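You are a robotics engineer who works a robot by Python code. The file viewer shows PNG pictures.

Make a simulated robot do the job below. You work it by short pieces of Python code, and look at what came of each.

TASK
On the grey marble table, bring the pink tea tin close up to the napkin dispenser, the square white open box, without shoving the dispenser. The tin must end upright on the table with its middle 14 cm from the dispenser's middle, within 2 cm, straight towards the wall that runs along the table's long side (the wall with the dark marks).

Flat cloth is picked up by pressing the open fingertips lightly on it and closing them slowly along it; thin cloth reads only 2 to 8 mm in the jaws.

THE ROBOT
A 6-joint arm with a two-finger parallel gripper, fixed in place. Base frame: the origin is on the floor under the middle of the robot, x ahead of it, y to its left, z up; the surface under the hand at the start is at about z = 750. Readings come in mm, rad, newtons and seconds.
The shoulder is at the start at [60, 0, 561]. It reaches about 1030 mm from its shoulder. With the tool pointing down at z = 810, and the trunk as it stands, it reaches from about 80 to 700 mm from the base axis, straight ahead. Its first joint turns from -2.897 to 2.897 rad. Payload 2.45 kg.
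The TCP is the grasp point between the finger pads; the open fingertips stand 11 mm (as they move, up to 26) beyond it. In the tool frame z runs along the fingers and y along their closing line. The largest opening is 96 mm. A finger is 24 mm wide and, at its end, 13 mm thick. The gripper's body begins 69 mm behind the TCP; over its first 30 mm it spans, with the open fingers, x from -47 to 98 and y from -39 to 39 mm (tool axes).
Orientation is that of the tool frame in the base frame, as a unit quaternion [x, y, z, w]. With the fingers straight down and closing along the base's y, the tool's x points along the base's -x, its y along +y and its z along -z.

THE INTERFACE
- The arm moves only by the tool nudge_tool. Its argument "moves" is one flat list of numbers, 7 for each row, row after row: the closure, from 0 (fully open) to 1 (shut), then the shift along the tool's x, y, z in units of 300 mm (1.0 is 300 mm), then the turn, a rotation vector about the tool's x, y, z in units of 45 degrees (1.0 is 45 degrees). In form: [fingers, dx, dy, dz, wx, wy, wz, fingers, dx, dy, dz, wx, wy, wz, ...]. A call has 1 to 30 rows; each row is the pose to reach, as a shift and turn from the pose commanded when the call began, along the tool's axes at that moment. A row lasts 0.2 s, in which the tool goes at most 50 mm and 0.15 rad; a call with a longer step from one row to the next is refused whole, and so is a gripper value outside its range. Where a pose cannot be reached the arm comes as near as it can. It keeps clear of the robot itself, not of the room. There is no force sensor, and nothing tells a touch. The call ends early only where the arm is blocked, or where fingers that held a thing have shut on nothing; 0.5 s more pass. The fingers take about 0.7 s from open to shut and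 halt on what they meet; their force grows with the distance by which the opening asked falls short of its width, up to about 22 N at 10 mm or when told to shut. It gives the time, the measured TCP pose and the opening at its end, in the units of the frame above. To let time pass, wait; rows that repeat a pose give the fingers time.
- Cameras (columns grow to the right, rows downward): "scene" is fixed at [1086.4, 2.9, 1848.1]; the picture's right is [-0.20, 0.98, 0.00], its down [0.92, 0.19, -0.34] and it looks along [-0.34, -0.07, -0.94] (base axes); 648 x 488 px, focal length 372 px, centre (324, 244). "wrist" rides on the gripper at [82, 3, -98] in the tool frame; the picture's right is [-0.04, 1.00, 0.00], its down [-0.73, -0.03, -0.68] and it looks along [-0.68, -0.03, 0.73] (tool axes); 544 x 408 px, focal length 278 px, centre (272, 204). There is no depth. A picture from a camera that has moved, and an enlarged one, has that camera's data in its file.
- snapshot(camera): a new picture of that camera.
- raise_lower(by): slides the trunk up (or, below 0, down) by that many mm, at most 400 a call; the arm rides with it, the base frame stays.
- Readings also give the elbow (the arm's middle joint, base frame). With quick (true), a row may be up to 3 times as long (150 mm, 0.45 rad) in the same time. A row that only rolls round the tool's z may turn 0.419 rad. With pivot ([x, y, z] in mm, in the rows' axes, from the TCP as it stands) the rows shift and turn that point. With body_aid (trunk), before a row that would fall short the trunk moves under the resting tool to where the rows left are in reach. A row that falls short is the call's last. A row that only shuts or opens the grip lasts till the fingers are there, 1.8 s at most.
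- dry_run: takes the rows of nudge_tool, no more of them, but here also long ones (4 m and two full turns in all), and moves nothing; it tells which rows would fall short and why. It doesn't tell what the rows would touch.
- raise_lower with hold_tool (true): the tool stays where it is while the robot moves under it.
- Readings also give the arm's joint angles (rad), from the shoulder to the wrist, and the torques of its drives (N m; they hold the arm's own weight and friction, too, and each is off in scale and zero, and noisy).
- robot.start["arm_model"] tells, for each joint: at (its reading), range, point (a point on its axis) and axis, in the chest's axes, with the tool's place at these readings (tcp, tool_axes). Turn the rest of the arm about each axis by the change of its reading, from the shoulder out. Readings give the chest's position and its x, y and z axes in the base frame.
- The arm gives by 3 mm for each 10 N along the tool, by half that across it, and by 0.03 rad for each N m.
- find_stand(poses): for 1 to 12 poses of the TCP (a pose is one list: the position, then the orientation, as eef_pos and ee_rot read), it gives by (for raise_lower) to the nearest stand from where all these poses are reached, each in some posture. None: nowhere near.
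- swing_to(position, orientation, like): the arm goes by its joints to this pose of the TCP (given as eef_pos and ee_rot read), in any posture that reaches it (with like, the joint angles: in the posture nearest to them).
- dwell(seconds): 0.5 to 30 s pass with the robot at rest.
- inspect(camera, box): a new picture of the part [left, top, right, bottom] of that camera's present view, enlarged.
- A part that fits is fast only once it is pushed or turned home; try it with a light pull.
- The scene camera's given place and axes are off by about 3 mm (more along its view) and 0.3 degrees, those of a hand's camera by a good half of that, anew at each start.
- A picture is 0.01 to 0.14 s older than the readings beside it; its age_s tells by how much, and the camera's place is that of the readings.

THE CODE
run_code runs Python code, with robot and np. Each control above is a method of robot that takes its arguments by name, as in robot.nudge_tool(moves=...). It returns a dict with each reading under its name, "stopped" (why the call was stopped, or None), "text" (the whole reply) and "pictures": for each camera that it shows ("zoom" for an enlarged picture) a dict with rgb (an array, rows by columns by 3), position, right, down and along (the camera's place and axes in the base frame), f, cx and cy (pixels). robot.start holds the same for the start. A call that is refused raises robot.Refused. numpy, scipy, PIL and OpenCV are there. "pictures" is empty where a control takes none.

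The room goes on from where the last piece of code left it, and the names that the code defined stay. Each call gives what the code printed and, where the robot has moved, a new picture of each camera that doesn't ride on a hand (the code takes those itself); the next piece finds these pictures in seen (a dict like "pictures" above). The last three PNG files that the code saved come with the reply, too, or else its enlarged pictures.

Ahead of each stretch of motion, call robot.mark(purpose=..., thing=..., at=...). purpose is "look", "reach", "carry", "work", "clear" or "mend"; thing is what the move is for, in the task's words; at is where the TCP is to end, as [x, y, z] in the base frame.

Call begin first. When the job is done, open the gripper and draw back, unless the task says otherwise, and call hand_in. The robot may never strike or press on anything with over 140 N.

Request:
begin()

```text
The code runs in /workdir/runs/start0.
clock: 0.0
eef_pos: [435.0, -115.0, 948.0]
ee_rot: [0.0, 1.0, 0.0, -0.001]
opening: 96.1
joint angles: [0.295, 0.047, 0.0, 1.096, 0.0, 1.998, -0.295]
joint torques: [-0.16, -9.74, 0.22, -7.62, -0.05, 0.04, 0.18]
elbow: [120.1, -17.8, 976.2]
trunk travel left (down, up): [-96.0, 54.0]
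chest position: [-1.0, -1.1, 559.3]
chest axes: [[1.0, 0.0, 0.0], [0.0, 1.0, 0.0], [0.0, 0.0, 1.0]]
at 0 s; pictures: scene
```

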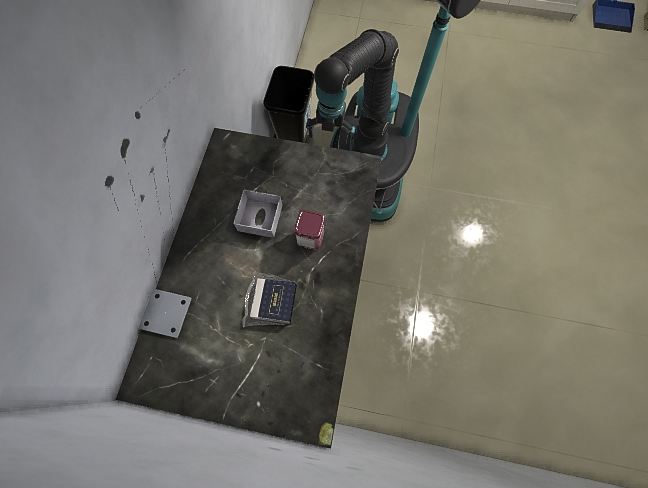

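```python
from PIL import Image
print({k:(v if k not in('pictures',) else list(v)) for k,v in robot.start.items()})
z=robot.inspect(camera="scene",box=[220,170,340,260])['pictures']['zoom']
Image.fromarray(z['rgb']).save('z1.png'); print({k:v for k,v in z.items() if k!='rgb'}, z['rgb'].shape)
z2=robot.inspect(camera="scene",box=[90,100,410,460])['pictures']['zoom']
Image.fromarray(z2['rgb']).save('z2.png');print({k:v for k,v in z2.items() if k!='rgb'}, z2['rgb'].shape)
w=robot.snapshot(camera="wrist")['pictures']['wrist']
Image.fromarray(w['rgb']).save('w0.png');print({k:v for k,v in w.items() if k!='rgb'})
```

```text
{'stopped': None, 'text': 'clock: 0.0\neef_pos: [435.0, -115.0, 948.0]\nee_rot: [0.0, 1.0, 0.0, -0.001]\nopening: 96.1\njoint angles: [0.295, 0.047, 0.0, 1.096, 0.0, 1.998, -0.295]\njoint torques: [-0.16, -9.74, 0.22, -7.62, -0.05, 0.04, 0.18]\nelbow: [120.1, -17.8, 976.2]\ntrunk travel left (down, up): [-96.0, 54.0]\nchest position: [-1.0, -1.1, 559.3]\nchest axes: [[1.0, 0.0, 0.0], [0.0, 1.0, 0.0], [0.0, 0.0, 1.0]]', 'clock': 0.0, 'eef_pos': [435.0, -115.0, 948.0], 'ee_rot': [0.0, 1.0, 0.0, -0.001], 'opening': 96.1, 'joint angles': [0.295, 0.047, 0.0, 1.096, 0.0, 1.998, -0.295], 'joint torques': [-0.16, -9.74, 0.22, -7.62, -0.05, 0.04, 0.18], 'elbow': [120.1, -17.8, 976.2], 'trunk travel left (down, up)': [-96.0, 54.0], 'chest position': [-1.0, -1.1, 559.3], 'chest axes': [[1.0, 0.0, 0.0], [0.0, 1.0, 0.0], [0.0, 0.0, 1.0]], 'pictures': ['scene', 'wrist'], 'arm_model': {'at': [0.29566, 0.04677, 0.0, 1.09554, 0.00017, 1.9991, -0.29531], 'range': [[-2.86234, 2.86234], [-1.46608, 2.05949], [0.0, 0.0], [0.03491, 2.56563], [-2.86234, 2.86234], [-2.00713, 2.00713], [-3.00197, 3.00197]], 'point': [[60.0, 0.0, -174.9], [60.0, 0.0, 0.1], [65.6, -1.7, 124.7], [116.9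, -17.4, 413.7], [207.9, -45.1, 501.2], [435.1, -114.3, 609.7], [435.1, -114.3, 539.7]], 'axis': [[0.0, 0.0, -1.0], [0.2913, 0.9566, 0.0], [0.0, 0.0, 0.0], [0.2913, 0.9566, 0.0], [0.8702, -0.265, 0.4155], [0.2913, 0.9566, 0.0001], [0.0001, 0.0001, -1.0]], 'slides': [False, False, False, False, False, False, False], 'tcp': [435.1, -114.3, 388.1], 'tool_axes': [[-1.0, 0.0003, -0.0001], [0.0003, 1.0, 0.0001], [0.0001, 0.0001, -1.0]]}}
{'position': array([1086.4,    2.9, 1848.1]), 'right': array([-0.1972,  0.9804,  0.    ]), 'down': array([ 0.9208,  0.1853, -0.3433]), 'along': array([-0.3365, -0.0677, -0.9392]), 'f': 2011.8, 'cx': 561.6, 'cy': 400.6, 'age_s': 0.045} (488, 648, 3)
{'position': array([1086.4,    2.9, 1848.1]), 'right': array([-0.1972,  0.9804,  0.    ]), 'down': array([ 0.9208,  0.1853, -0.3433]), 'along': array([-0.3365, -0.0677, -0.9392]), 'f': 505.0, 'cx': 424.3, 'cy': 195.2, 'age_s': 0.045} (488, 648, 3)
{'position': array([ 354.1, -111.2, 1047.2]), 'right': array([0.0398, 0.9992, 0.0012]), 'down': array([ 0.7319, -0.03  ,  0.6807]), 'along': array([ 0.6802, -0.0263, -0.7325]), 'f': 277.5, 'cx': 272.0, 'cy': 204.0, 'age_s': 0.051}
at 0 s; pictures: z1.png, z2.png, w0.png
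```

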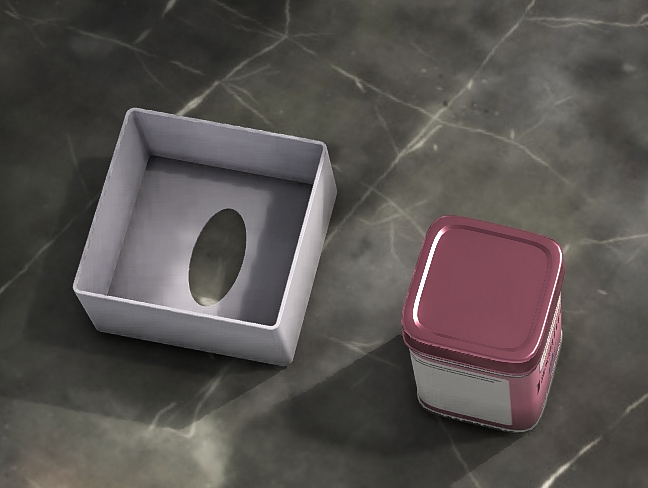

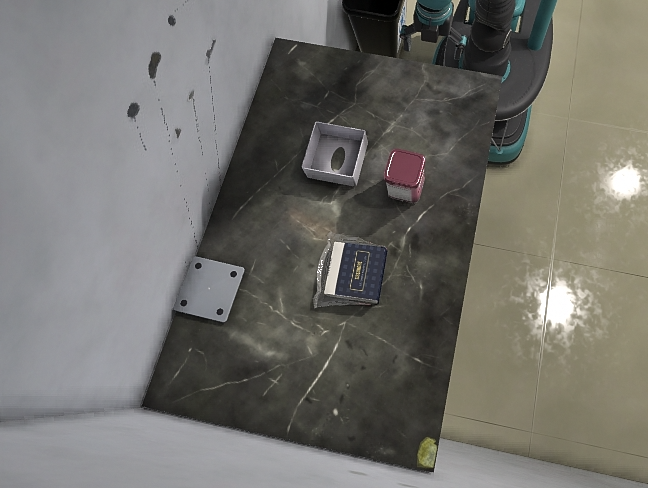

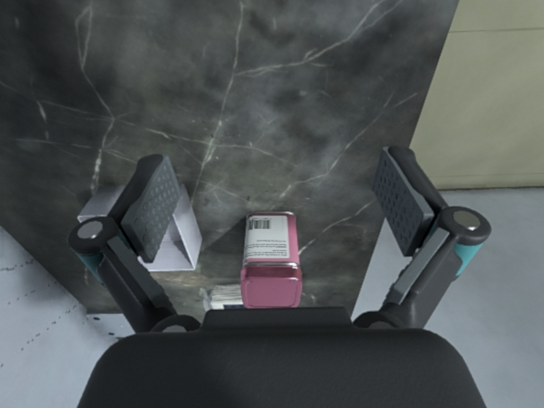

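```python
def ray(c,u,v):
    d=np.array(c['along'])+np.array(c['right'])*(u-c['cx'])/c['f']+np.array(c['down'])*(v-c['cy'])/c['f']
    return np.array(c['position'],float),d
def hit(c,u,v,zz):
    p,d=ray(c,u,v); return p+d*(zz-p[2])/d[2]
def proj(c,P):
    q=np.array(P,float)-c['position']; a=q@c['along']
    return np.stack([c['cx']+c['f']*(q@c['right'])/a, c['cy']+c['f']*(q@c['down'])/a],-1)
np.set_printoptions(precision=1,suppress=True)
print('table',[hit(z2,*p,750) for p in [(276,38),(501,75),(434,472),(142,407)]])
print('box bottom',[hit(z,*p,750) for p in [(99,332),(291,366),(337,190)]])
for h in (800,810,820,830): print('box top',h,[hit(z,*p,h) for p in [(130,107),(327,143),(279,329),(73,291)]])
print('tin bottom',[hit(z,*p,750) for p in [(417,406),(535,435),(562,338)]])
for h in (830,850,870): print('tin top',h,[hit(z,*p,h) for p in [(434,211),(569,236),(538,368),(398,340)]])
print('wrist tin bottom',[hit(w,*p,750) for p in [(246,212),(296,212)]])
for h in (830,850,870): print('tin top',h,[hit(w,*p,h) for p in [(241,267),(302,267),(300,307),(242,307)]])
zt=robot.inspect(camera="scene",box=[270,198,351,259])['pictures']['zoom']
Image.fromarray(zt['rgb']).resize((1296,976),Image.LANCZOS).save('zt.png')
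zb=robot.inspect(camera="scene",box=[218,183,299,244])['pictures']['zoom']
Image.fromarray(zb['rgb']).resize((1296,976),Image.LANCZOS).save('zb.png')
zw=robot.inspect(camera="wrist",box=[190,195,350,315])['pictures']['zoom']
Image.fromarray(zw['rgb']).resize((1088,816),Image.LANCZOS).save('zw.png')
print(zt['rgb'].shape,zw['rgb'].shape)
```

```text
table [array([ 340.7, -542.4,  750. ]), array([336.5,  50.4, 750. ]), array([1246.6,   54.2,  750. ]), array([1248.5, -542.5,  750. ])]
box bottom [array([ 704.5, -351.6,  750. ]), array([ 703.1, -235.7,  750. ]), array([ 586.9, -236. ,  750. ])]
box top 800 [array([ 581.2, -356.7,  800. ]), array([ 581.3, -238. ,  800. ]), array([ 700.2, -236.8,  800. ]), array([ 700.7, -356.8,  800. ])]
box top 810 [array([ 586. , -353.3,  810. ]), array([ 586.2, -235.7,  810. ]), array([ 703.9, -234.5,  810. ]), array([ 704.3, -353.4,  810. ])]
box top 820 [array([ 590.8, -349.9,  820. ]), array([ 591. , -233.4,  820. ]), array([ 707.6, -232.2,  820. ]), array([ 708. , -349.9,  820. ])]
box top 830 [array([ 595.6, -346.4,  830. ]), array([ 595.8, -231.1,  830. ]), array([ 711.3, -230. ,  830. ]), array([ 711.7, -346.5,  830. ])]
tin bottom [array([ 712.8, -157.9,  750. ]), array([716.7, -87.1, 750. ]), array([654.5, -83.8, 750. ])]
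tin top 830 [array([ 625.2, -162.5,  830. ]), array([625.4, -85.7, 830. ]), array([705.7, -86.7, 830. ]), array([ 704.7, -164.8,  830. ])]
tin top 850 [array([ 634.3, -159.3,  850. ]), array([634.4, -83.9, 850. ]), array([713.2, -85. , 850. ]), array([ 712.2, -161.5,  850. ])]
tin top 870 [array([ 643.4, -156. ,  870. ]), array([643.5, -82.2, 870. ]), array([720.7, -83.2, 870. ]), array([ 719.7, -158.2,  870. ])]
wrist tin bottom [array([ 644.9, -161.5,  750. ]), array([648. , -86.5, 750. ])]
tin top 830 [array([ 670.4, -165.6,  830. ]), array([673.9, -83. , 830. ]), array([786.9, -82.5, 830. ]), array([ 782.9, -177. ,  830. ])]
tin top 850 [array([ 641.3, -160.6,  850. ]), array([644.4, -85.6, 850. ]), array([747. , -85.1, 850. ]), array([ 743.4, -171. ,  850. ])]
tin top 870 [array([ 612.2, -155.6,  870. ]), array([615. , -88.2, 870. ]), array([707.2, -87.8, 870. ]), array([ 703.9, -164.9,  870. ])]
(488, 648, 3) (408, 544, 3)
at 0 s; pictures: zt.png, zb.png, zw.png
```

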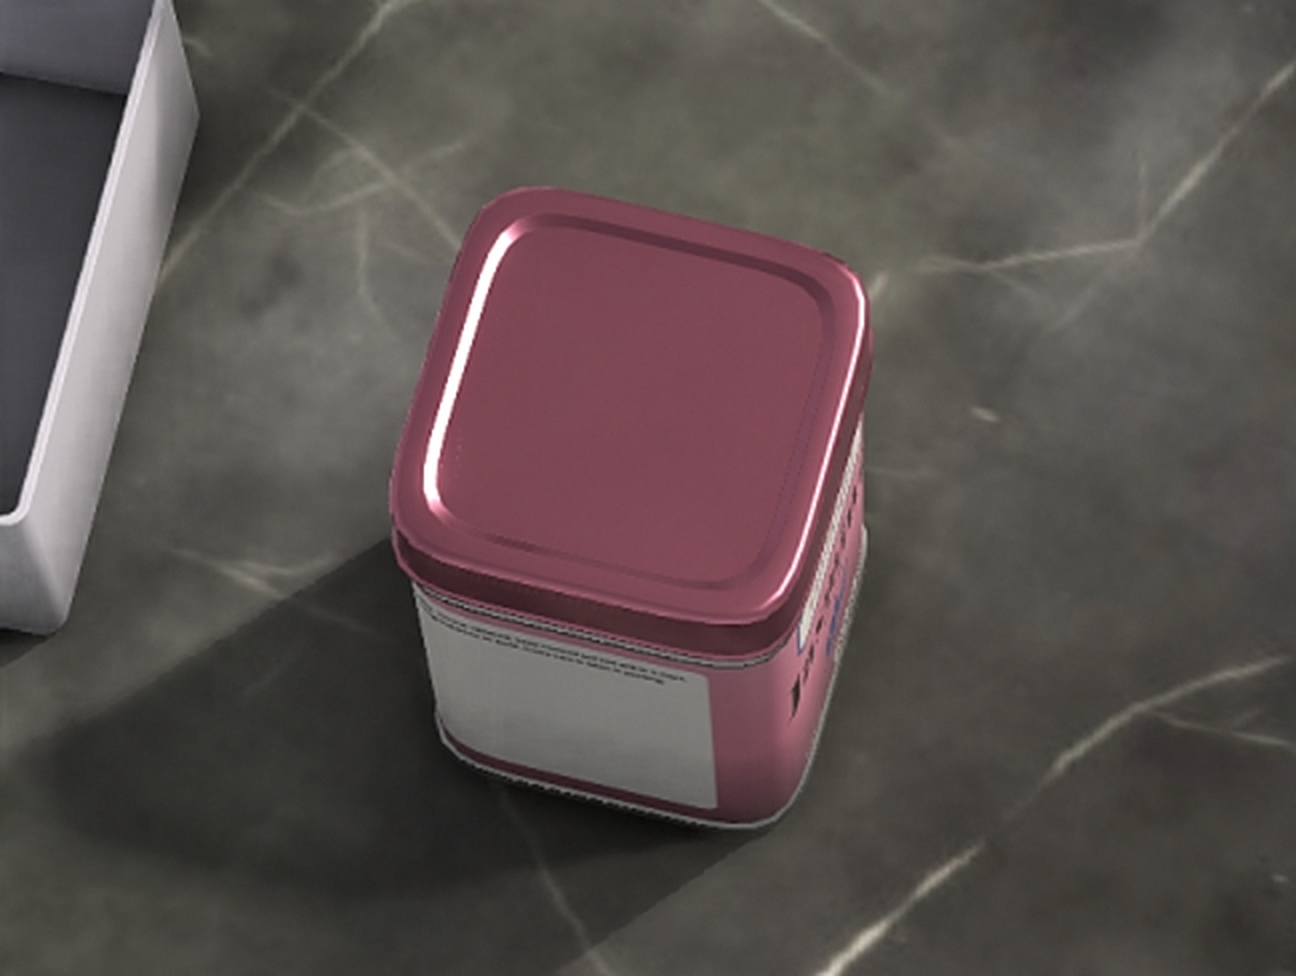

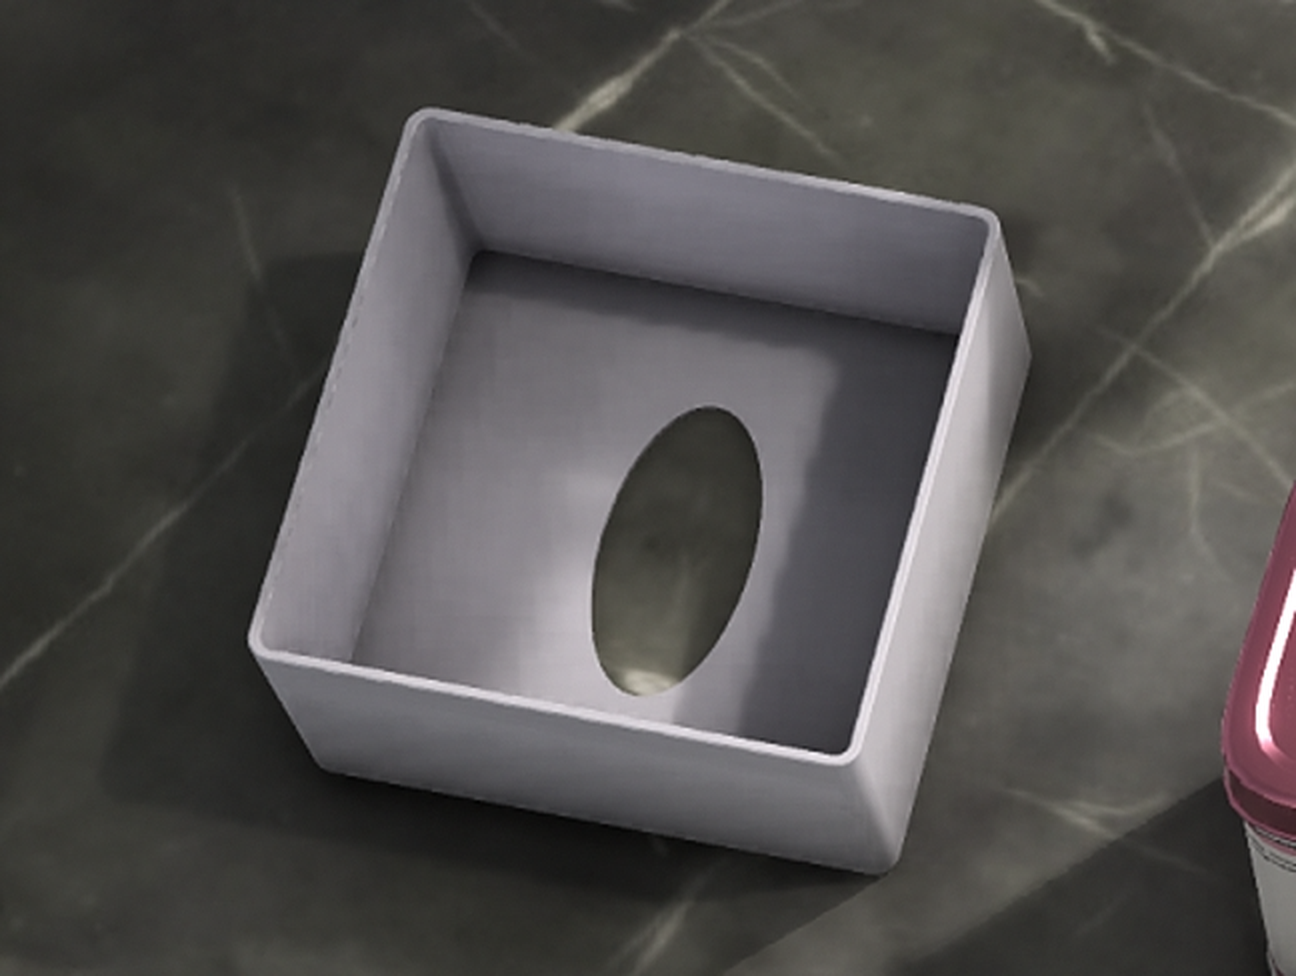

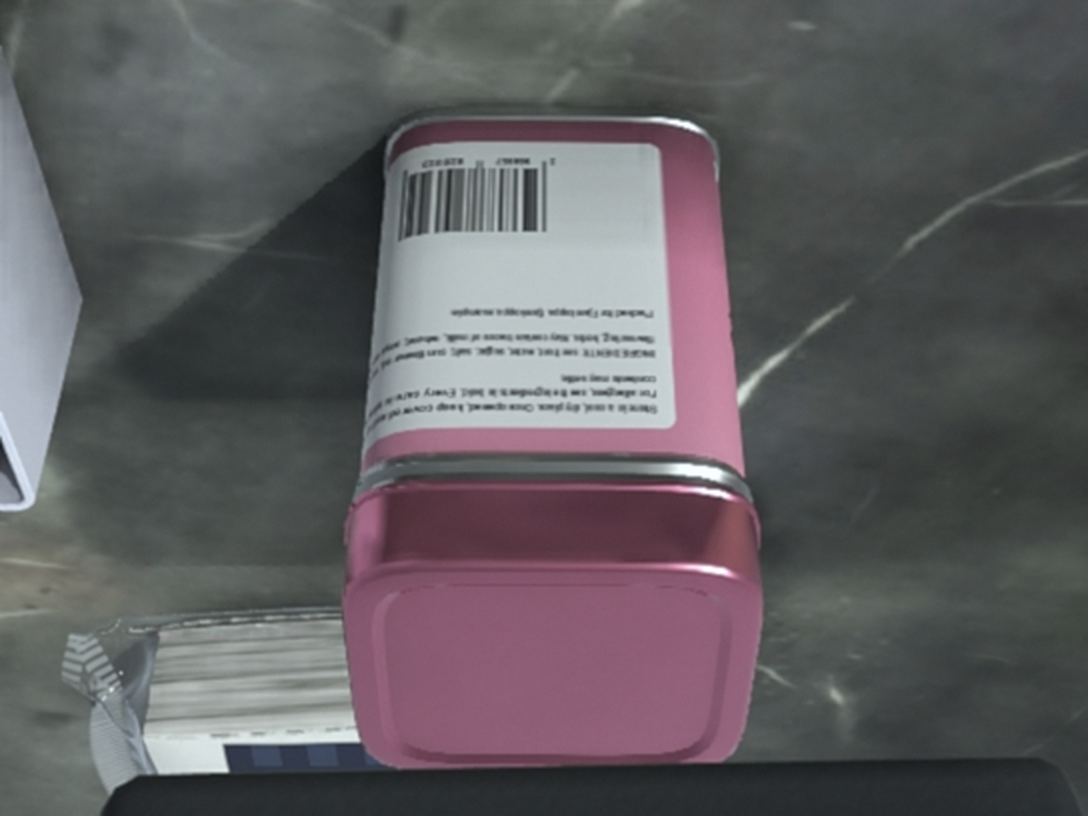

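```python
import cv2
from scipy.spatial.transform import Rotation as R, Slerp
from scipy.optimize import least_squares
def tri(obs):
    A=np.zeros((3,3));b=np.zeros(3)
    rs=[]
    for c,u,v in obs:
        p,d=ray(c,u,v); d/=np.linalg.norm(d); M=np.eye(3)-np.outer(d,d); A+=M;b+=M@p; rs.append((M,p))
    X=np.linalg.solve(A,b); return X,[round(float(np.linalg.norm(M@(X-p))),1) for M,p in rs]
print('box far right bottom',tri([(zb,893/2,877/2),(zw,82/2,297/2)]))
print('box far right top',tri([(zb,856/2,765/2),(zw,33/2,509/2)]))
def rsq(cx,cy,a,r,yaw,zz,n=10):
    pts=[]
    for k,(sx,sy) in enumerate([(1,1),(-1,1),(-1,-1),(1,-1)]):
        for t in np.linspace(0,np.pi/2,n)+k*np.pi/2:
            pts.append([sx*(a/2-r)+r*np.cos(t),sy*(a/2-r)+r*np.sin(t)])
    pts=np.array(pts)@np.array([[np.cos(yaw),np.sin(yaw)],[-np.sin(yaw),np.cos(yaw)]])
    return np.c_[pts+[cx,cy],np.full(len(pts),zz)]
def dist(c,P,pts,s=2):
    q=proj(c,P)*s; a=q; b=np.roll(q,-1,0); out=[]
    for p in np.array(pts,float):
        t=np.clip(((p-a)*(b-a)).sum(1)/np.maximum(((b-a)**2).sum(1),1e-9),0,1)
        out.append(np.min(np.linalg.norm(a+(b-a)*t[:,None]-p,axis=1)))
    return np.array(out)
def res(x):
    cx,cy,a,r,yaw,h,ab,z0=x
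    top=rsq(cx,cy,a,r,yaw,h); bot=rsq(cx,cy,ab,r,yaw,z0)
    return np.r_[dist(zt,top,[(530,186),(600,196),(700,220),(800,246),(480,212),(440,310),(410,410),(392,490),(500,573),(600,597),(720,620),(800,565),(835,440),(866,310)]),
      dist(zt,bot,[(445,750),(520,782),(620,808),(740,828),(790,808),(830,690),(866,550)]),
      dist(zw,bot,[(450,114),(550,113),(660,116),(395,130),(712,140)]),
      dist(zw,top,[(450,567),(550,568),(660,569),(345,620),(763,620),(353,720),(748,720)])]
f=least_squares(res,[679,-122,75,13,0,858,73,750]); print(np.round(f.x,3).tolist(),f.fun)
tin=f.x
def resb(x):
    cx,cy,a,yaw,h=x
    top=rsq(cx,cy,a,4,yaw,h); bot=rsq(cx,cy,a,4,yaw,750)
    return np.r_[dist(zb,top,[(450,109),(700,157),(970,205),(403,135),(325,385),(252,625),(280,661),(550,712),(830,765),(865,735),(932,480),(997,240)]),
      dist(zb,bot,[(340,774),(600,823),(870,874),(903,850),(965,610),(1029,365)])]
fb=least_squares(resb,[645,-294,118,0,810]); print(np.round(fb.x,3).tolist(),fb.fun)
print('hole',hit(zb,677/2,550/2,752))
sc=robot.start['pictures']['scene']
print('wall/floor',hit(sc,313,0,0),hit(sc,296,62,0))
za=robot.inspect(camera="scene",box=[250,0,450,160])['pictures']['zoom']
Image.fromarray(za['rgb']).resize((1296,976),Image.LANCZOS).save('za.png')
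R0=R.from_quat([0,1,0,0])
def ori(tilt,yaw): return R.from_euler('z',yaw,degrees=True)*R.from_euler('y',-tilt,degrees=True)*R0
print(ori(35,0).as_matrix().round(2).tolist())
for tilt in (25,35,45):
  for yaw in (0,-20):
    ps=[[679,-122,820]+list(ori(tilt,0).as_quat()),[679,-122,915]+list(ori(tilt,0).as_quat()),[645,-434,915]+list(ori(tilt,yaw).as_quat()),[645,-434,820]+list(ori(tilt,yaw).as_quat())]
    print(tilt,yaw,robot.find_stand(poses=[[float(a) for a in p] for p in ps])['text'])
```

```text
box far right bottom (array([ 703.3, -238.1,  749.9]), [2.3, 2.3])
box far right top (array([ 703.5, -237.6,  809.9]), [2.6, 2.6])
[680.013, -122.921, 75.359, 16.549, -0.045, 865.983, 77.348, 755.13] [ 0.2  0.3  1.   3.3  4.1  7.1  7.   6.2  0.1  0.6  2.6  6.4  6.4  8.5
  3.8  3.2  0.8  1.3  4.1  1.1  1.5  1.7  2.3  0.4  9.2  9.6  1.8  2.6
  3.4 10.5  9.1 15.1  8.6]
[644.314, -295.272, 119.675, 0.001, 807.525] [1.7 1.1 0.3 0.4 0.5 0.4 0.2 0.2 0.7 0.3 1.  0.3 0.1 0.2 0.1 1.3 0.  0.6]
hole [ 644.7 -294.9  752. ]
wall/floor [-1329.6  -561.2     0. ] [-761.9 -552.7    0. ]
[[-0.82, 0.0, 0.57], [0.0, 1.0, 0.0], [-0.57, 0.0, -0.82]]
25 0 by: None
25 -20 by: None
35 0 by: None
35 -20 by: None
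45 0 by: None
45 -20 by: None
at 0 s; pictures: scene, za.png
```

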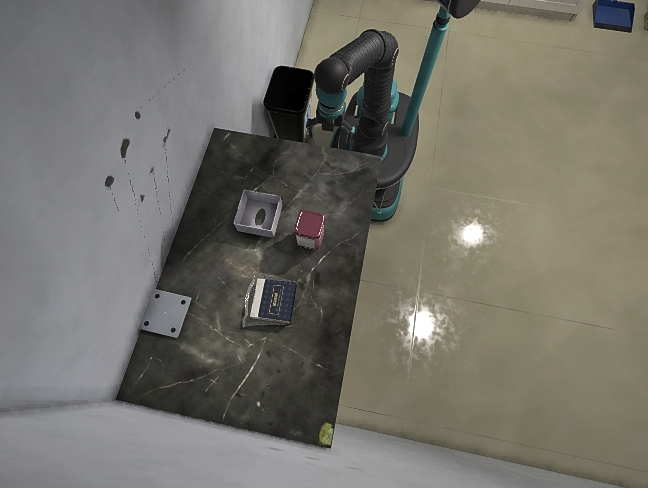

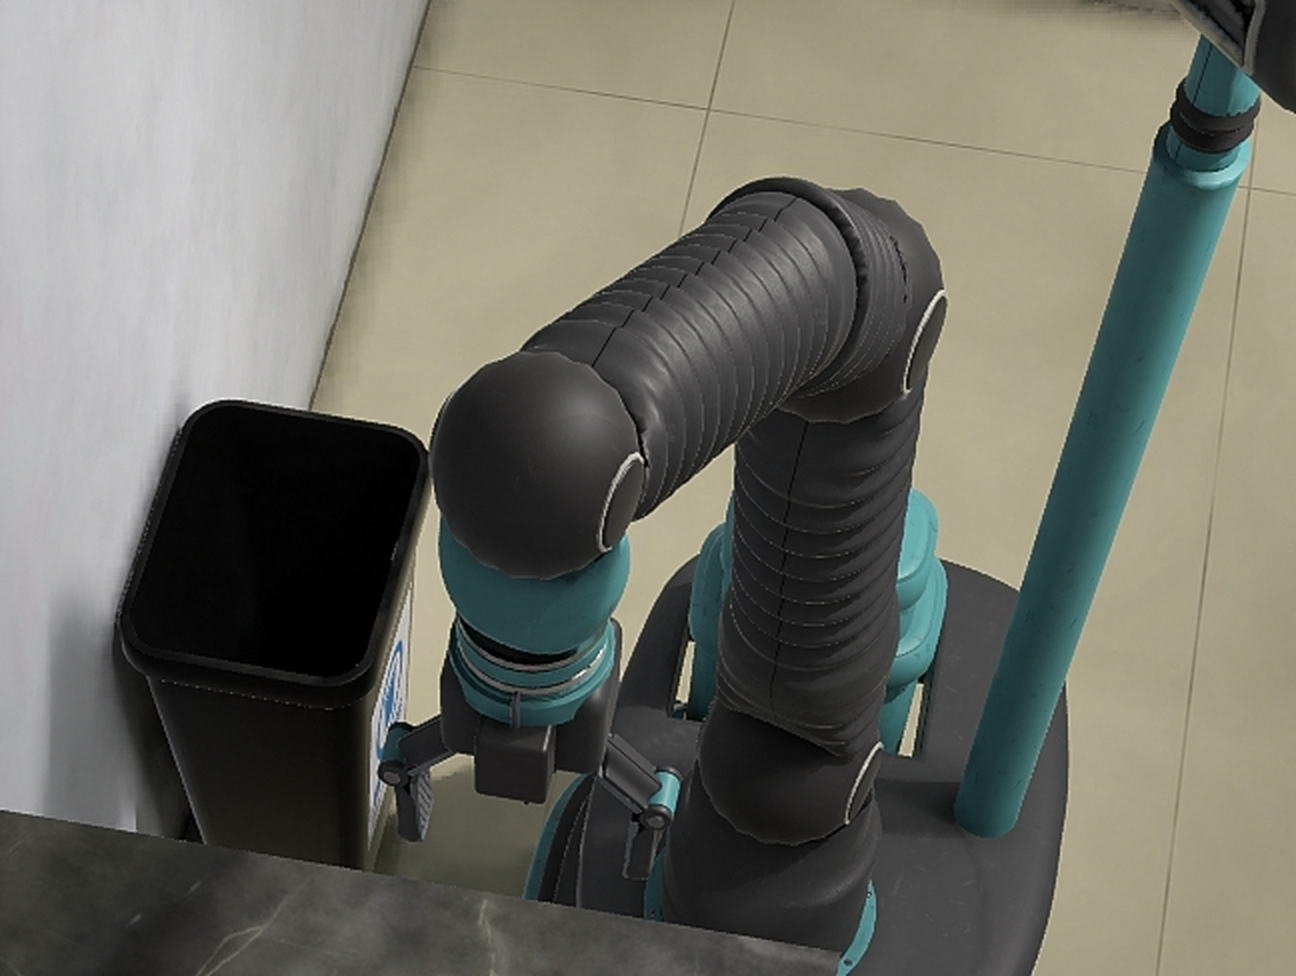

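```python
am=robot.start['arm_model']; chest=np.array(robot.start['chest position'])
def fk(q,dz=0):
    M=np.eye(3);t=np.zeros(3);pts=[]
    for i in range(7):
        ax=np.array(am['axis'][i]);p=np.array(am['point'][i])
        pts.append(M@p+t+chest+[0,0,dz])
        if np.linalg.norm(ax)<.5: continue
        Ri=R.from_rotvec(ax/np.linalg.norm(ax)*(q[i]-am['at'][i])).as_matrix()
        t=t+M@(p-Ri@p);M=M@Ri
    return M@np.array(am['tcp'])+t+chest+[0,0,dz],R.from_matrix(M@np.array(am['tool_axes']).T),pts
idx=[0,1,3,4,5,6];rg=np.array(am['range'])[idx]
def ik(P,O,q0=None,dz=0):
    q0=np.array(am['at'] if q0 is None else q0,float)
    def r(x):
        q=np.zeros(7);q[idx]=x;p,o,_=fk(q,dz);return np.r_[p-P,200*(o*O.inv()).as_rotvec()]
    s=least_squares(r,np.clip(q0[idx],rg[:,0]+1e-3,rg[:,1]-1e-3),bounds=(rg[:,0],rg[:,1]))
    q=np.zeros(7);q[idx]=s.x;return q,np.linalg.norm(s.fun)
for tilt in (35,45,55):
  for P,yaw in (([679,-122,820],0),([679,-122,905],0),([645,-435,900],0),([645,-435,820],0),([645,-435,900],-20),([645,-435,820],-20),([645,-435,900],-35),([645,-435,820],-35)):
    q,e=ik(np.array(P),ori(tilt,yaw))
    print(tilt,P,yaw,np.round(q,2).tolist(),round(e,1),robot.find_stand(poses=[[float(a) for a in P+list(ori(tilt,yaw).as_quat())]])['text'],fk(q)[2][3])
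```

```text
35 [679, -122, 820] 0 [0.24, 0.2, 0.0, 1.36, 0.16, 0.99, -0.29] 0.0 by: 0.0 [179.3 -30.6 958.5]
35 [679, -122, 905] 0 [0.24, 0.26, 0.0, 1.05, 0.15, 1.23, -0.25] 0.0 by: 0.0 [200.8 -35.9 950.9]
35 [645, -435, 900] 0 [0.76, 0.78, 0.0, 0.2, 0.41, 1.64, -0.61] 10.5 by: None [ 292.4 -222.3  826.2]
35 [645, -435, 820] 0 [0.76, 0.59, 0.0, 0.78, 0.42, 1.33, -0.76] 0.0 by: None [ 250.8 -182.5  883.3]
35 [645, -435, 900] -20 [0.7, 0.69, 0.0, 0.35, 0.2, 1.52, -0.3] 0.0 by: None [ 286.6 -191.6  853.5]
35 [645, -435, 820] -20 [0.7, 0.5, 0.0, 0.92, 0.22, 1.15, -0.38] 0.0 by: 0.0 [ 238.8 -151.6  905.3]
35 [645, -435, 900] -35 [0.64, 0.63, 0.0, 0.46, 0.02, 1.43, -0.03] 0.0 by: None [ 282.  -168.2  870.8]
35 [645, -435, 820] -35 [0.64, 0.48, 0.0, 0.96, 0.02, 1.09, -0.04] 0.0 by: 0.0 [ 240.6 -137.2  910.2]
45 [679, -122, 820] 0 [0.26, 0.13, 0.0, 1.52, 0.27, 0.74, -0.38] 0.0 by: 0.0 [148.9 -24.6 966.8]
45 [679, -122, 905] 0 [0.26, 0.16, 0.0, 1.26, 0.22, 0.97, -0.31] 0.0 by: 0.0 [161.  -27.8 963.8]
45 [645, -435, 900] 0 [0.79, 0.6, 0.0, 0.61, 0.54, 1.36, -0.75] 0.0 by: None [ 246.4 -190.5  881.3]
45 [645, -435, 820] 0 [0.79, 0.49, 0.0, 1.01, 0.6, 1.11, -0.91] 0.0 by: 0.0 [ 221.1 -165.   907.9]
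45 [645, -435, 900] -20 [0.71, 0.46, 0.0, 0.83, 0.29, 1.11, -0.39] 0.0 by: 0.0 [ 226.9 -146.7  913.3]
45 [645, -435, 820] -20 [0.71, 0.4, 0.0, 1.15, 0.34, 0.87, -0.48] 0.0 by: 0.0 [ 208.4 -130.6  927.5]
45 [645, -435, 900] -35 [0.64, 0.43, 0.0, 0.88, 0.03, 1.04, -0.04] 0.0 by: 0.0 [ 228.1 -128.3  919.7]
45 [645, -435, 820] -35 [0.64, 0.37, 0.0, 1.19, 0.03, 0.8, -0.05] 0.0 by: 0.0 [ 210.1 -114.7  932. ]
55 [679, -122, 820] 0 [0.27, 0.07, 0.0, 1.67, 0.46, 0.51, -0.57] 0.0 by: 0.0 [126.  -19.6 971.4]
55 [679, -122, 905] 0 [0.27, 0.08, 0.0, 1.43, 0.34, 0.71, -0.42] 0.0 by: 0.0 [130.  -20.7 970.7]
55 [645, -435, 900] 0 [0.82, 0.47, 0.0, 0.9, 0.73, 1.12, -0.92] 0.0 by: 0.0 [ 212.2 -165.5  911.6]
55 [645, -435, 820] 0 [0.82, 0.42, 0.0, 1.18, 0.83, 0.95, -1.11] 0.0 by: 0.0 [ 200.8 -153.2  921.8]
55 [645, -435, 900] -20 [0.73, 0.36, 0.0, 1.08, 0.43, 0.83, -0.52] 0.0 by: 0.0 [ 195.  -122.9  935.3]
55 [645, -435, 820] -20 [0.73, 0.33, 0.0, 1.33, 0.54, 0.63, -0.68] 0.0 by: 0.0 [ 186.8 -115.5  940.4]
55 [645, -435, 900] -35 [0.65, 0.33, 0.0, 1.12, 0.04, 0.73, -0.05] 0.0 by: 0.0 [ 195.9 -104.4  940.4]
55 [645, -435, 820] -35 [0.65, 0.3, 0.0, 1.37, 0.06, 0.51, -0.07] 0.0 by: 0.0 [188.  -98.5 944.7]
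at 0 s; pictures: scene
```

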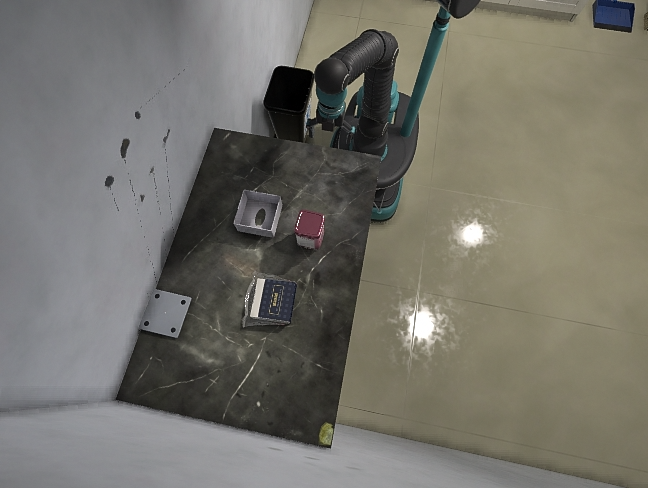

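```python
from scipy.interpolate import CubicSpline
cur={'P':np.array(robot.start['eef_pos'],float),'O':R.from_quat(robot.start['ee_rot'])}
def rows(poses):
    out=[];Oi=cur['O'].inv()
    for g,P,O in poses:
        out+=[float(g)]+(Oi.apply(np.array(P)-cur['P'])/300).tolist()+((Oi*O).as_rotvec()/(np.pi/4)).tolist()
    return out
def go(poses):
    r=robot.nudge_tool(moves=rows(poses)); print(r['text'])
    if r['stopped'] is None: cur['P']=np.array(poses[-1][1],float);cur['O']=poses[-1][2]
    else: cur['P']=np.array(r['eef_pos']);cur['O']=R.from_quat(r['ee_rot'])
    return r
def bez(C,s):
    C=np.array(C,float)
    while len(C)>1: C=C[:-1]*(1-s)+C[1:]*s
    return C[0]
ease=lambda t:0.5-0.5*np.cos(np.pi*t)
Og=ori(45,-2); G=np.array([679,-122,822.]); ax=Og.apply([0,0,1]); Pre=G-90*ax
sl=Slerp([0,1],R.concatenate([cur['O'],Og]))
n=10
ps=[(0,bez([cur['P'],Pre-55*ax,Pre],ease(i/n)),sl(ease(i/n))) for i in range(1,n+1)]
d=robot.dry_run(moves=rows(ps));print(d['text'])
q=None
for g,P,O in ps:
    q,e=ik(P,O,q);print(P,np.round(q,2).tolist(),round(e,1))
```

```text
every row is in reach
[ 441.9 -115.2  946.8] [0.29, 0.06, 0.0, 1.09, 0.01, 1.98, -0.29] 0.0
[ 461.1 -115.6  943.4] [0.29, 0.07, 0.0, 1.09, 0.02, 1.92, -0.28] 0.0
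[ 489.  -116.3  937.7] [0.28, 0.08, 0.0, 1.1, 0.04, 1.81, -0.26] 0.0
[ 520.5 -117.1  929.9] [0.28, 0.08, 0.0, 1.13, 0.07, 1.67, -0.25] 0.0
[ 550.9 -117.9  920.7] [0.27, 0.07, 0.0, 1.19, 0.09, 1.5, -0.25] 0.0
[ 576.3 -118.6  910.7] [0.27, 0.05, 0.0, 1.28, 0.12, 1.31, -0.25] 0.0
[ 595.  -119.1  901. ] [0.27, 0.03, 0.0, 1.37, 0.15, 1.14, -0.27] 0.0
[ 607.  -119.5  892.9] [0.27, 0.01, 0.0, 1.44, 0.19, 1.0, -0.29] 0.0
[ 613.4 -119.7  887.5] [0.28, -0.01, 0.0, 1.5, 0.21, 0.91, -0.31] 0.0
[ 615.4 -119.8  885.6] [0.28, -0.01, 0.0, 1.51, 0.22, 0.88, -0.31] 0.0
at 0 s; pictures: scene
```

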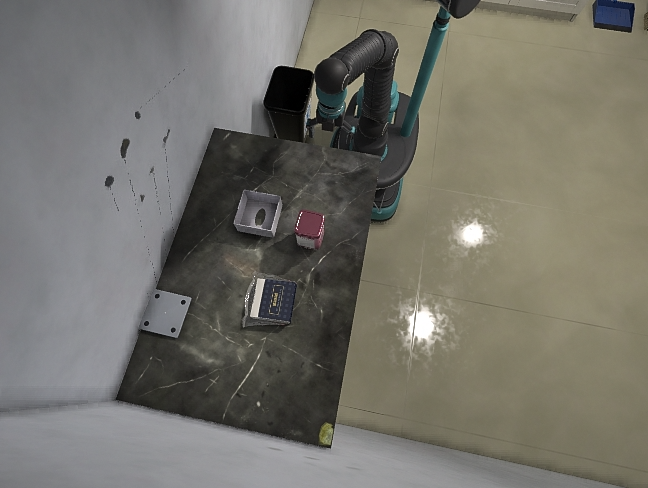

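```python
robot.mark(purpose="reach",thing="pink tea tin",at=Pre.tolist())
r=go(ps)
w1=robot.snapshot(camera="wrist")['pictures']['wrist']
def overlay(c,polys,name,s=2):
    im=cv2.resize(c['rgb'],None,fx=s,fy=s,interpolation=cv2.INTER_CUBIC)
    for P in polys: cv2.polylines(im,[np.round(proj(c,P)*s).astype(np.int32)],True,(0,255,0),1)
    Image.fromarray(im).save(name)
overlay(w1,[rsq(679,-122,75,14,-.035,750),rsq(679,-122,76,14,-.035,860)],'w1.png')
z3=robot.inspect(camera="scene",box=[250,150,390,256])['pictures']['zoom']
overlay(z3,[rsq(679,-122,75,14,-.035,750),rsq(679,-122,76,14,-.035,860)],'z3.png')
```

```text
clock: 2.5
eef_pos: [616.5, -117.4, 888.1]
ee_rot: [0.02, 0.924, -0.006, 0.383]
opening: 96.1
joint angles: [0.274, -0.016, 0.0, 1.517, 0.218, 0.881, -0.304]
joint torques: [-0.13, -10.69, 0.25, -10.03, 0.2, -0.67, 0.1]
elbow: [92.6, -7.0, 976.0]
joints allow a turn about the tool's z of: [3.316, -2.618]
trunk travel left (down, up): [-96.0, 54.0]
chest position: [-1.0, -1.1, 559.3]
chest axes: [[1.0, 0.0, 0.0], [0.0, 1.0, 0.0], [0.0, 0.0, 1.0]]
at 2 s; pictures: scene, w1.png, z3.png
```

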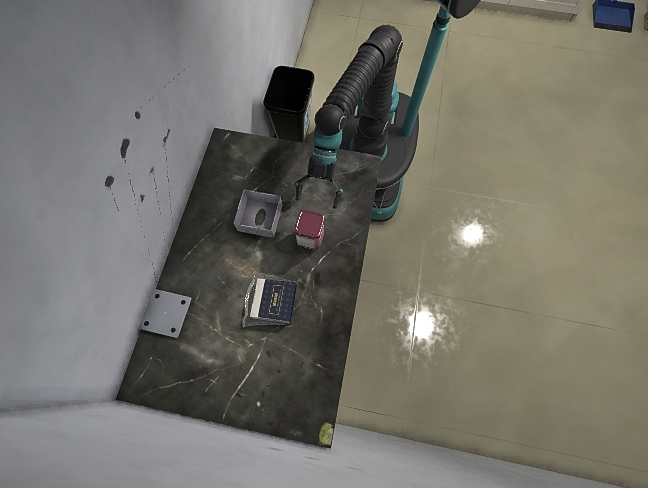

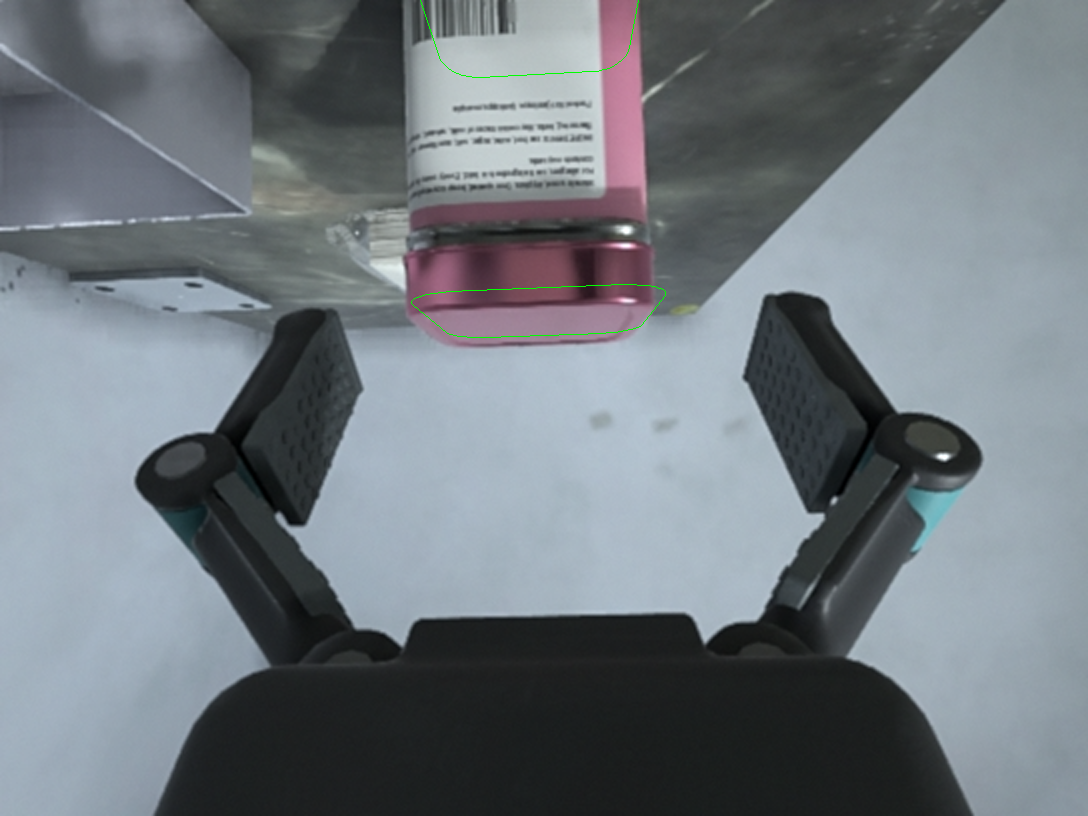

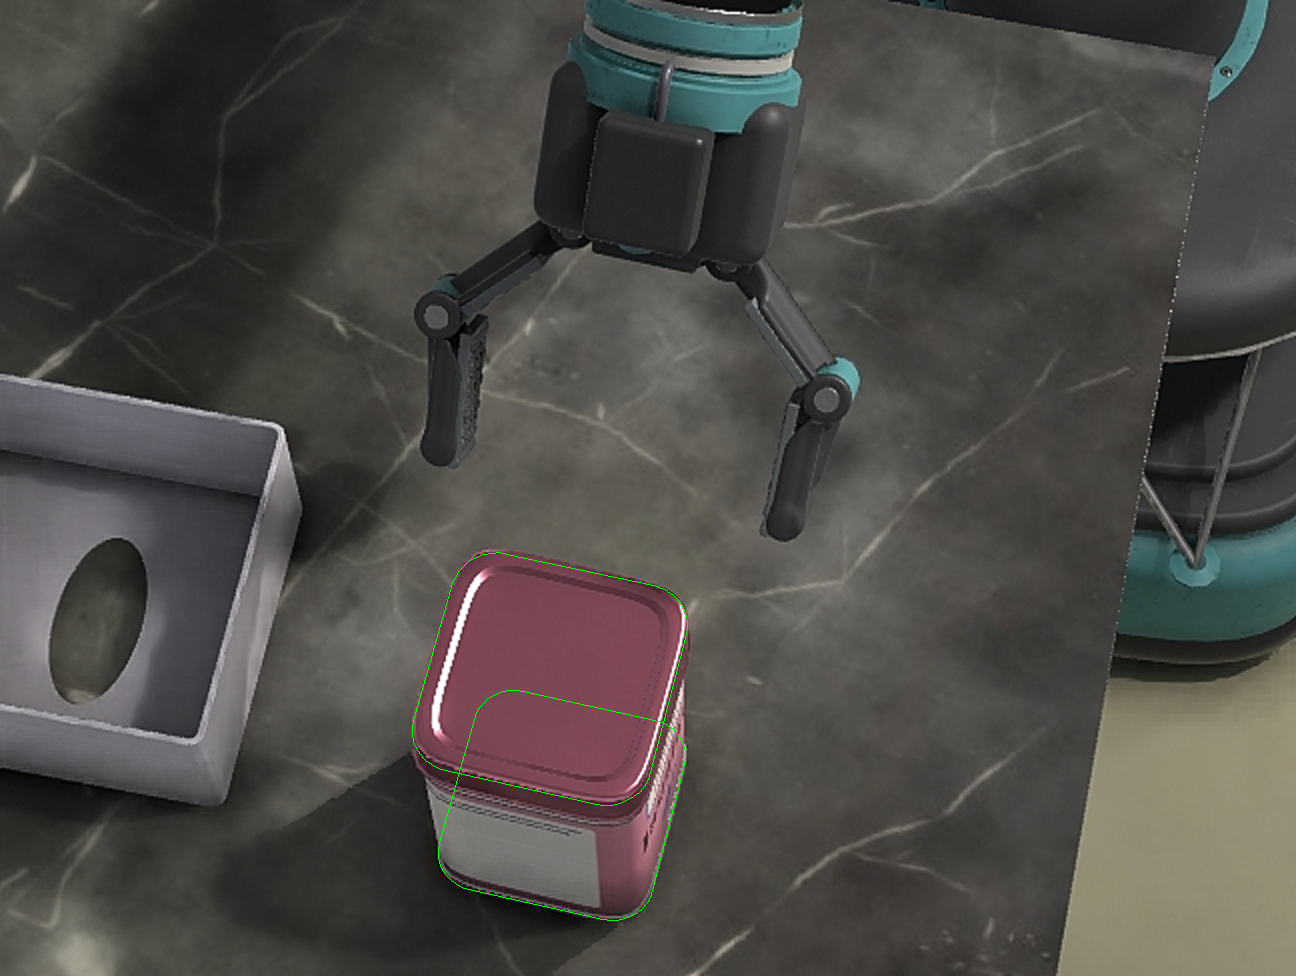

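```python
print(fk(r['joint angles'])[0], (hit(z3,436/2,316/2,918)+hit(z3,827/2,399/2,918))/2)
delta=np.array([679,-124,823.])-np.array(r['eef_pos']); G=cur['P']+delta; print(delta,G)
robot.mark(purpose="reach",thing="pink tea tin",at=[679,-124,823])
n=6;P0=cur['P'].copy()
ps=[(0,bez([P0,G-40*ax,G],ease(i/n)),Og) for i in range(1,n+1)]+[(1,G,Og)]
r=go(ps)
w2=robot.snapshot(camera="wrist")['pictures']['wrist']
overlay(w2,[],'w2.png')
z4=robot.inspect(camera="scene",box=[250,160,390,266])['pictures']['zoom']
overlay(z4,[rsq(679,-122,75,14,-.035,750),rsq(679,-122,76,14,-.035,860)],'z4.png')
```

```text
[ 613.9 -118.7  886. ] [ 594.5 -113.   918. ]
[ 62.5  -6.6 -65.1] [ 677.9 -126.4  820.5]
clock: 5.0
eef_pos: [678.4, -126.1, 825.4]
ee_rot: [0.016, 0.923, -0.007, 0.385]
opening: 80.6
joint angles: [0.253, 0.12, 0.0, 1.524, 0.232, 0.733, -0.33]
joint torques: [-0.74, -9.52, 0.04, -5.92, 0.09, 0.08, 0.21]
elbow: [143.9, -22.8, 967.7]
joints allow a turn about the tool's z of: [3.316, -2.618]
trunk travel left (down, up): [-96.0, 54.0]
chest position: [-1.2, -1.1, 559.3]
chest axes: [[1.0, -0.0001, 0.0004], [0.0001, 1.0, -0.0001], [-0.0004, 0.0001, 1.0]]
at 5 s; pictures: scene, w2.png, z4.png
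```

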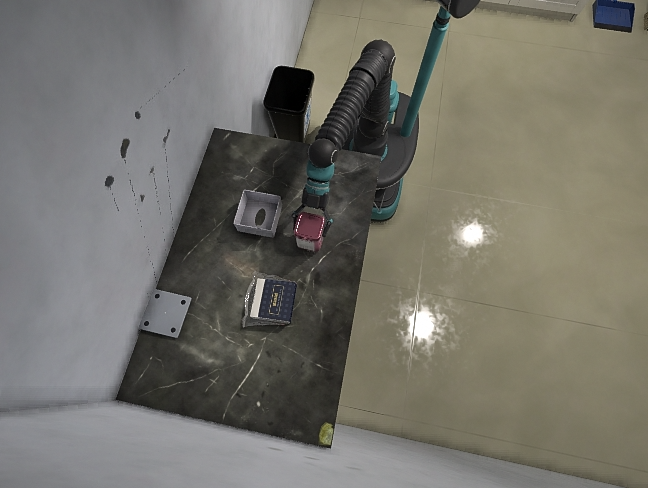

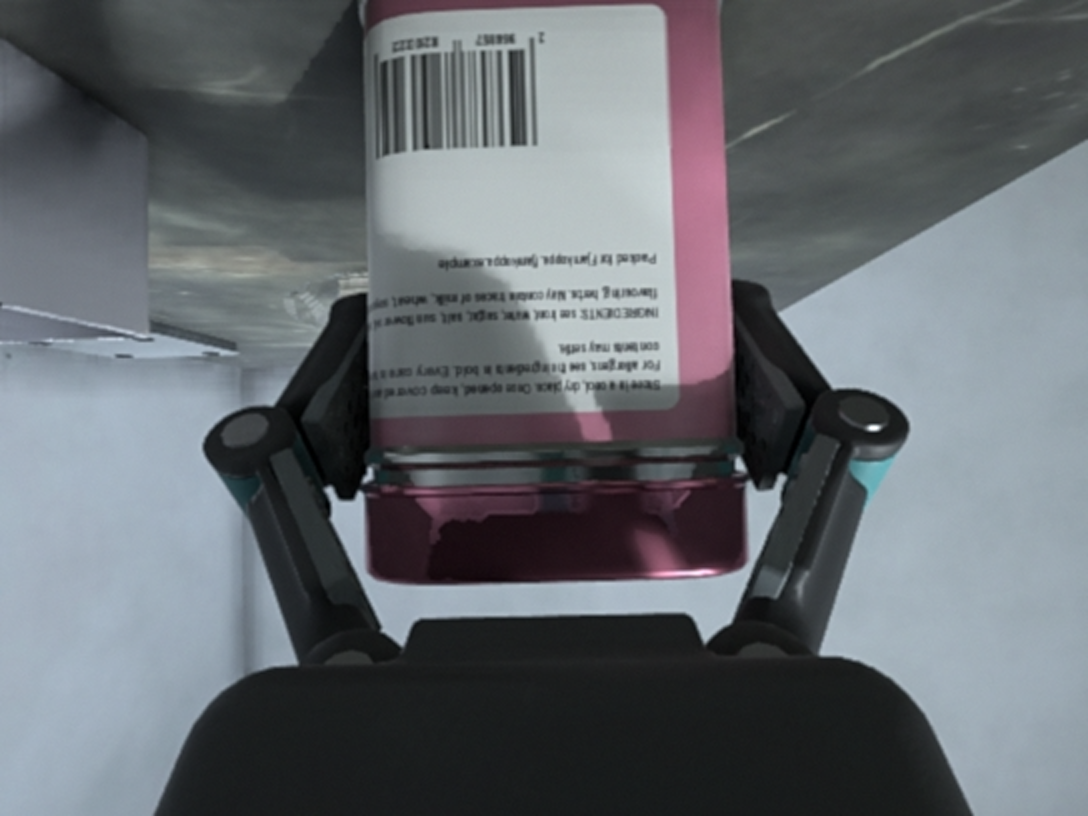

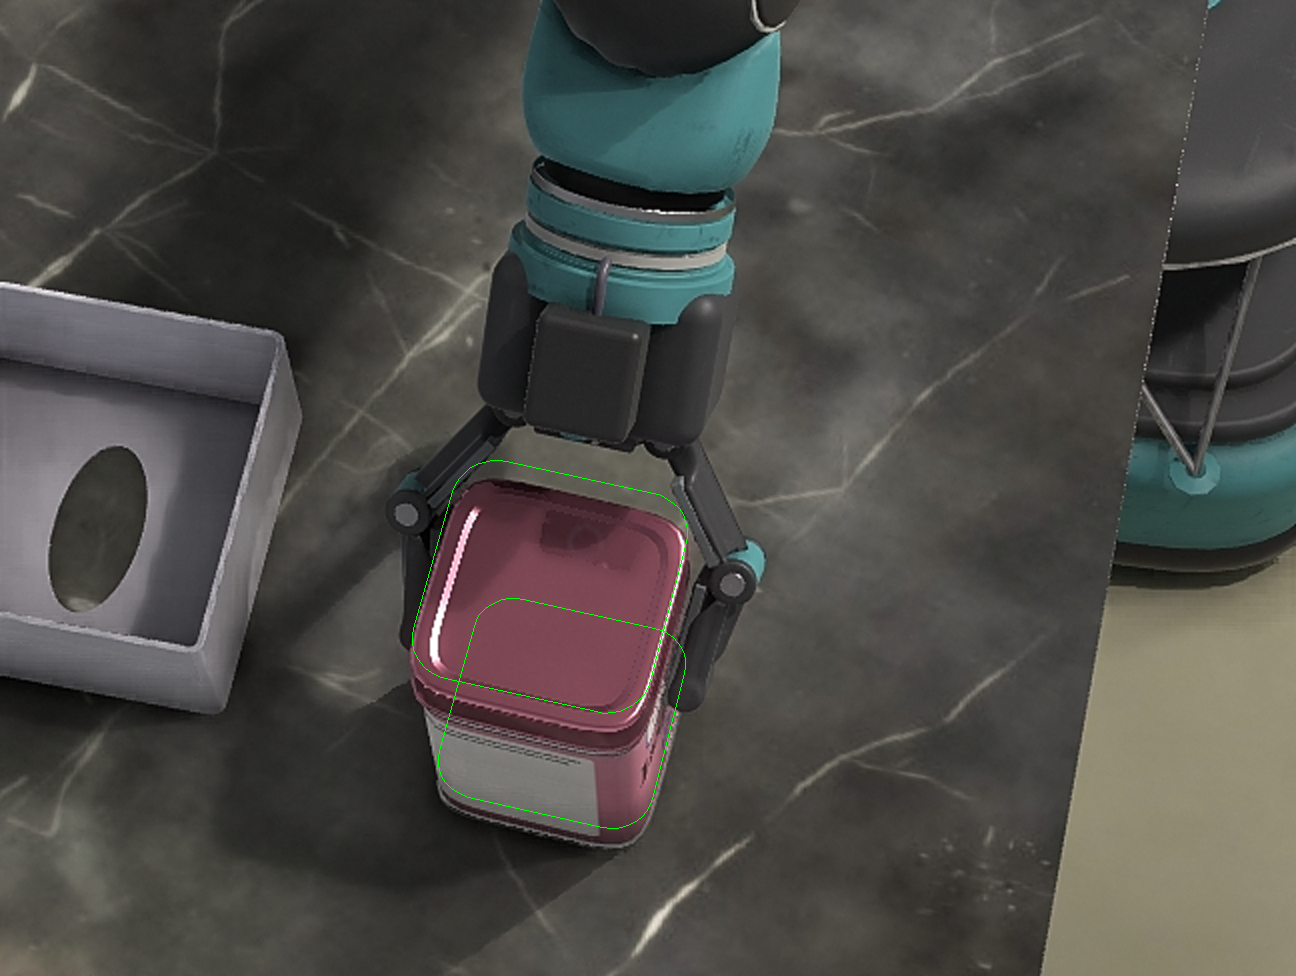

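```python
Op=ori(45,-20)
T=np.array([638,-436.5,824.]); P0=cur['P'].copy(); H=915
A=np.array([668,-205,H]);B=np.array([642,-385,H]);E=T+[0,0,22]
pts=[bez([P0,[P0[0],P0[1],H-15],[676,-145,H],A],s) for s in np.linspace(0,1,40)]+[A+(B-A)*s for s in np.linspace(0,1,40)[1:]]+[bez([B,[638,-428,H],[T[0],T[1],H-15],E],s) for s in np.linspace(0,1,40)[1:]]
pts=np.array(pts);L=np.r_[0,np.cumsum(np.linalg.norm(np.diff(pts,axis=0),axis=1))]
n=18;ps=[];q=np.array(r['joint angles'])
for i in range(1,n+1):
    s=ease(i/n);P=np.array([np.interp(s*L[-1],L,pts[:,k]) for k in range(3)])
    yaw=-2-18*ease(np.clip((s-.08)/.75,0,1));ps.append((1,P,ori(45,yaw)))
    a=np.radians(yaw);bot=rsq(P[0]+7*np.cos(a),P[1]+7*np.sin(a),80,10,a,P[2]-75.5)
    dd=np.linalg.norm(np.maximum(np.abs(bot-[644.5,-299,780])-[60,60,30],0),axis=1).min()
    q,e=ik(P,ps[-1][2],q);print(P,round(yaw,1),'clear',round(dd),np.round(q,2).tolist())
print(robot.dry_run(moves=rows(ps))['text'])
```

```text
[ 677.9 -126.4  823.8] -2.0 clear 72 [0.25, 0.13, 0.0, 1.51, 0.23, 0.74, -0.33]
[ 677.9 -126.6  833.5] -2.0 clear 72 [0.25, 0.13, 0.0, 1.49, 0.22, 0.77, -0.32]
[ 677.8 -127.5  849.4] -2.0 clear 71 [0.26, 0.13, 0.0, 1.44, 0.22, 0.81, -0.31]
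[ 677.4 -130.7  870.7] -2.1 clear 68 [0.26, 0.14, 0.0, 1.38, 0.21, 0.87, -0.3]
[ 676.2 -141.1  895. ] -2.8 clear 57 [0.28, 0.15, 0.0, 1.29, 0.2, 0.93, -0.29]
[ 673.1 -166.4  911.1] -4.2 clear 40 [0.32, 0.17, 0.0, 1.22, 0.21, 0.99, -0.3]
[ 668.7 -199.9  915. ] -6.5 clear 29 [0.38, 0.19, 0.0, 1.19, 0.22, 1.0, -0.31]
[ 663.5 -235.9  915. ] -9.4 clear 30 [0.43, 0.21, 0.0, 1.16, 0.22, 1.01, -0.31]
[ 658.2 -272.9  915. ] -12.7 clear 30 [0.49, 0.24, 0.0, 1.12, 0.22, 1.02, -0.31]
[ 652.8 -310.   915. ] -15.7 clear 30 [0.54, 0.27, 0.0, 1.08, 0.22, 1.03, -0.3]
[ 647.6 -346.   915. ] -18.1 clear 30 [0.59, 0.31, 0.0, 1.02, 0.22, 1.05, -0.31]
[ 642.8 -379.7  915. ] -19.5 clear 30 [0.64, 0.36, 0.0, 0.95, 0.24, 1.08, -0.33]
[ 639.8 -410.1  912.1] -20.0 clear 27 [0.69, 0.41, 0.0, 0.88, 0.27, 1.11, -0.36]
[ 638.3 -429.8  895.7] -20.0 clear 27 [0.71, 0.43, 0.0, 0.9, 0.29, 1.08, -0.4]
[ 638.  -435.2  874.9] -20.0 clear 30 [0.72, 0.42, 0.0, 0.98, 0.31, 1.02, -0.43]
[ 638.  -436.3  859. ] -20.0 clear 31 [0.72, 0.41, 0.0, 1.03, 0.32, 0.98, -0.45]
[ 638.  -436.5  849.3] -20.0 clear 31 [0.72, 0.4, 0.0, 1.07, 0.32, 0.95, -0.46]
[ 638.  -436.5  846. ] -20.0 clear 31 [0.72, 0.4, 0.0, 1.08, 0.33, 0.94, -0.47]
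every row is in reach
at 5 s; pictures: scene
```

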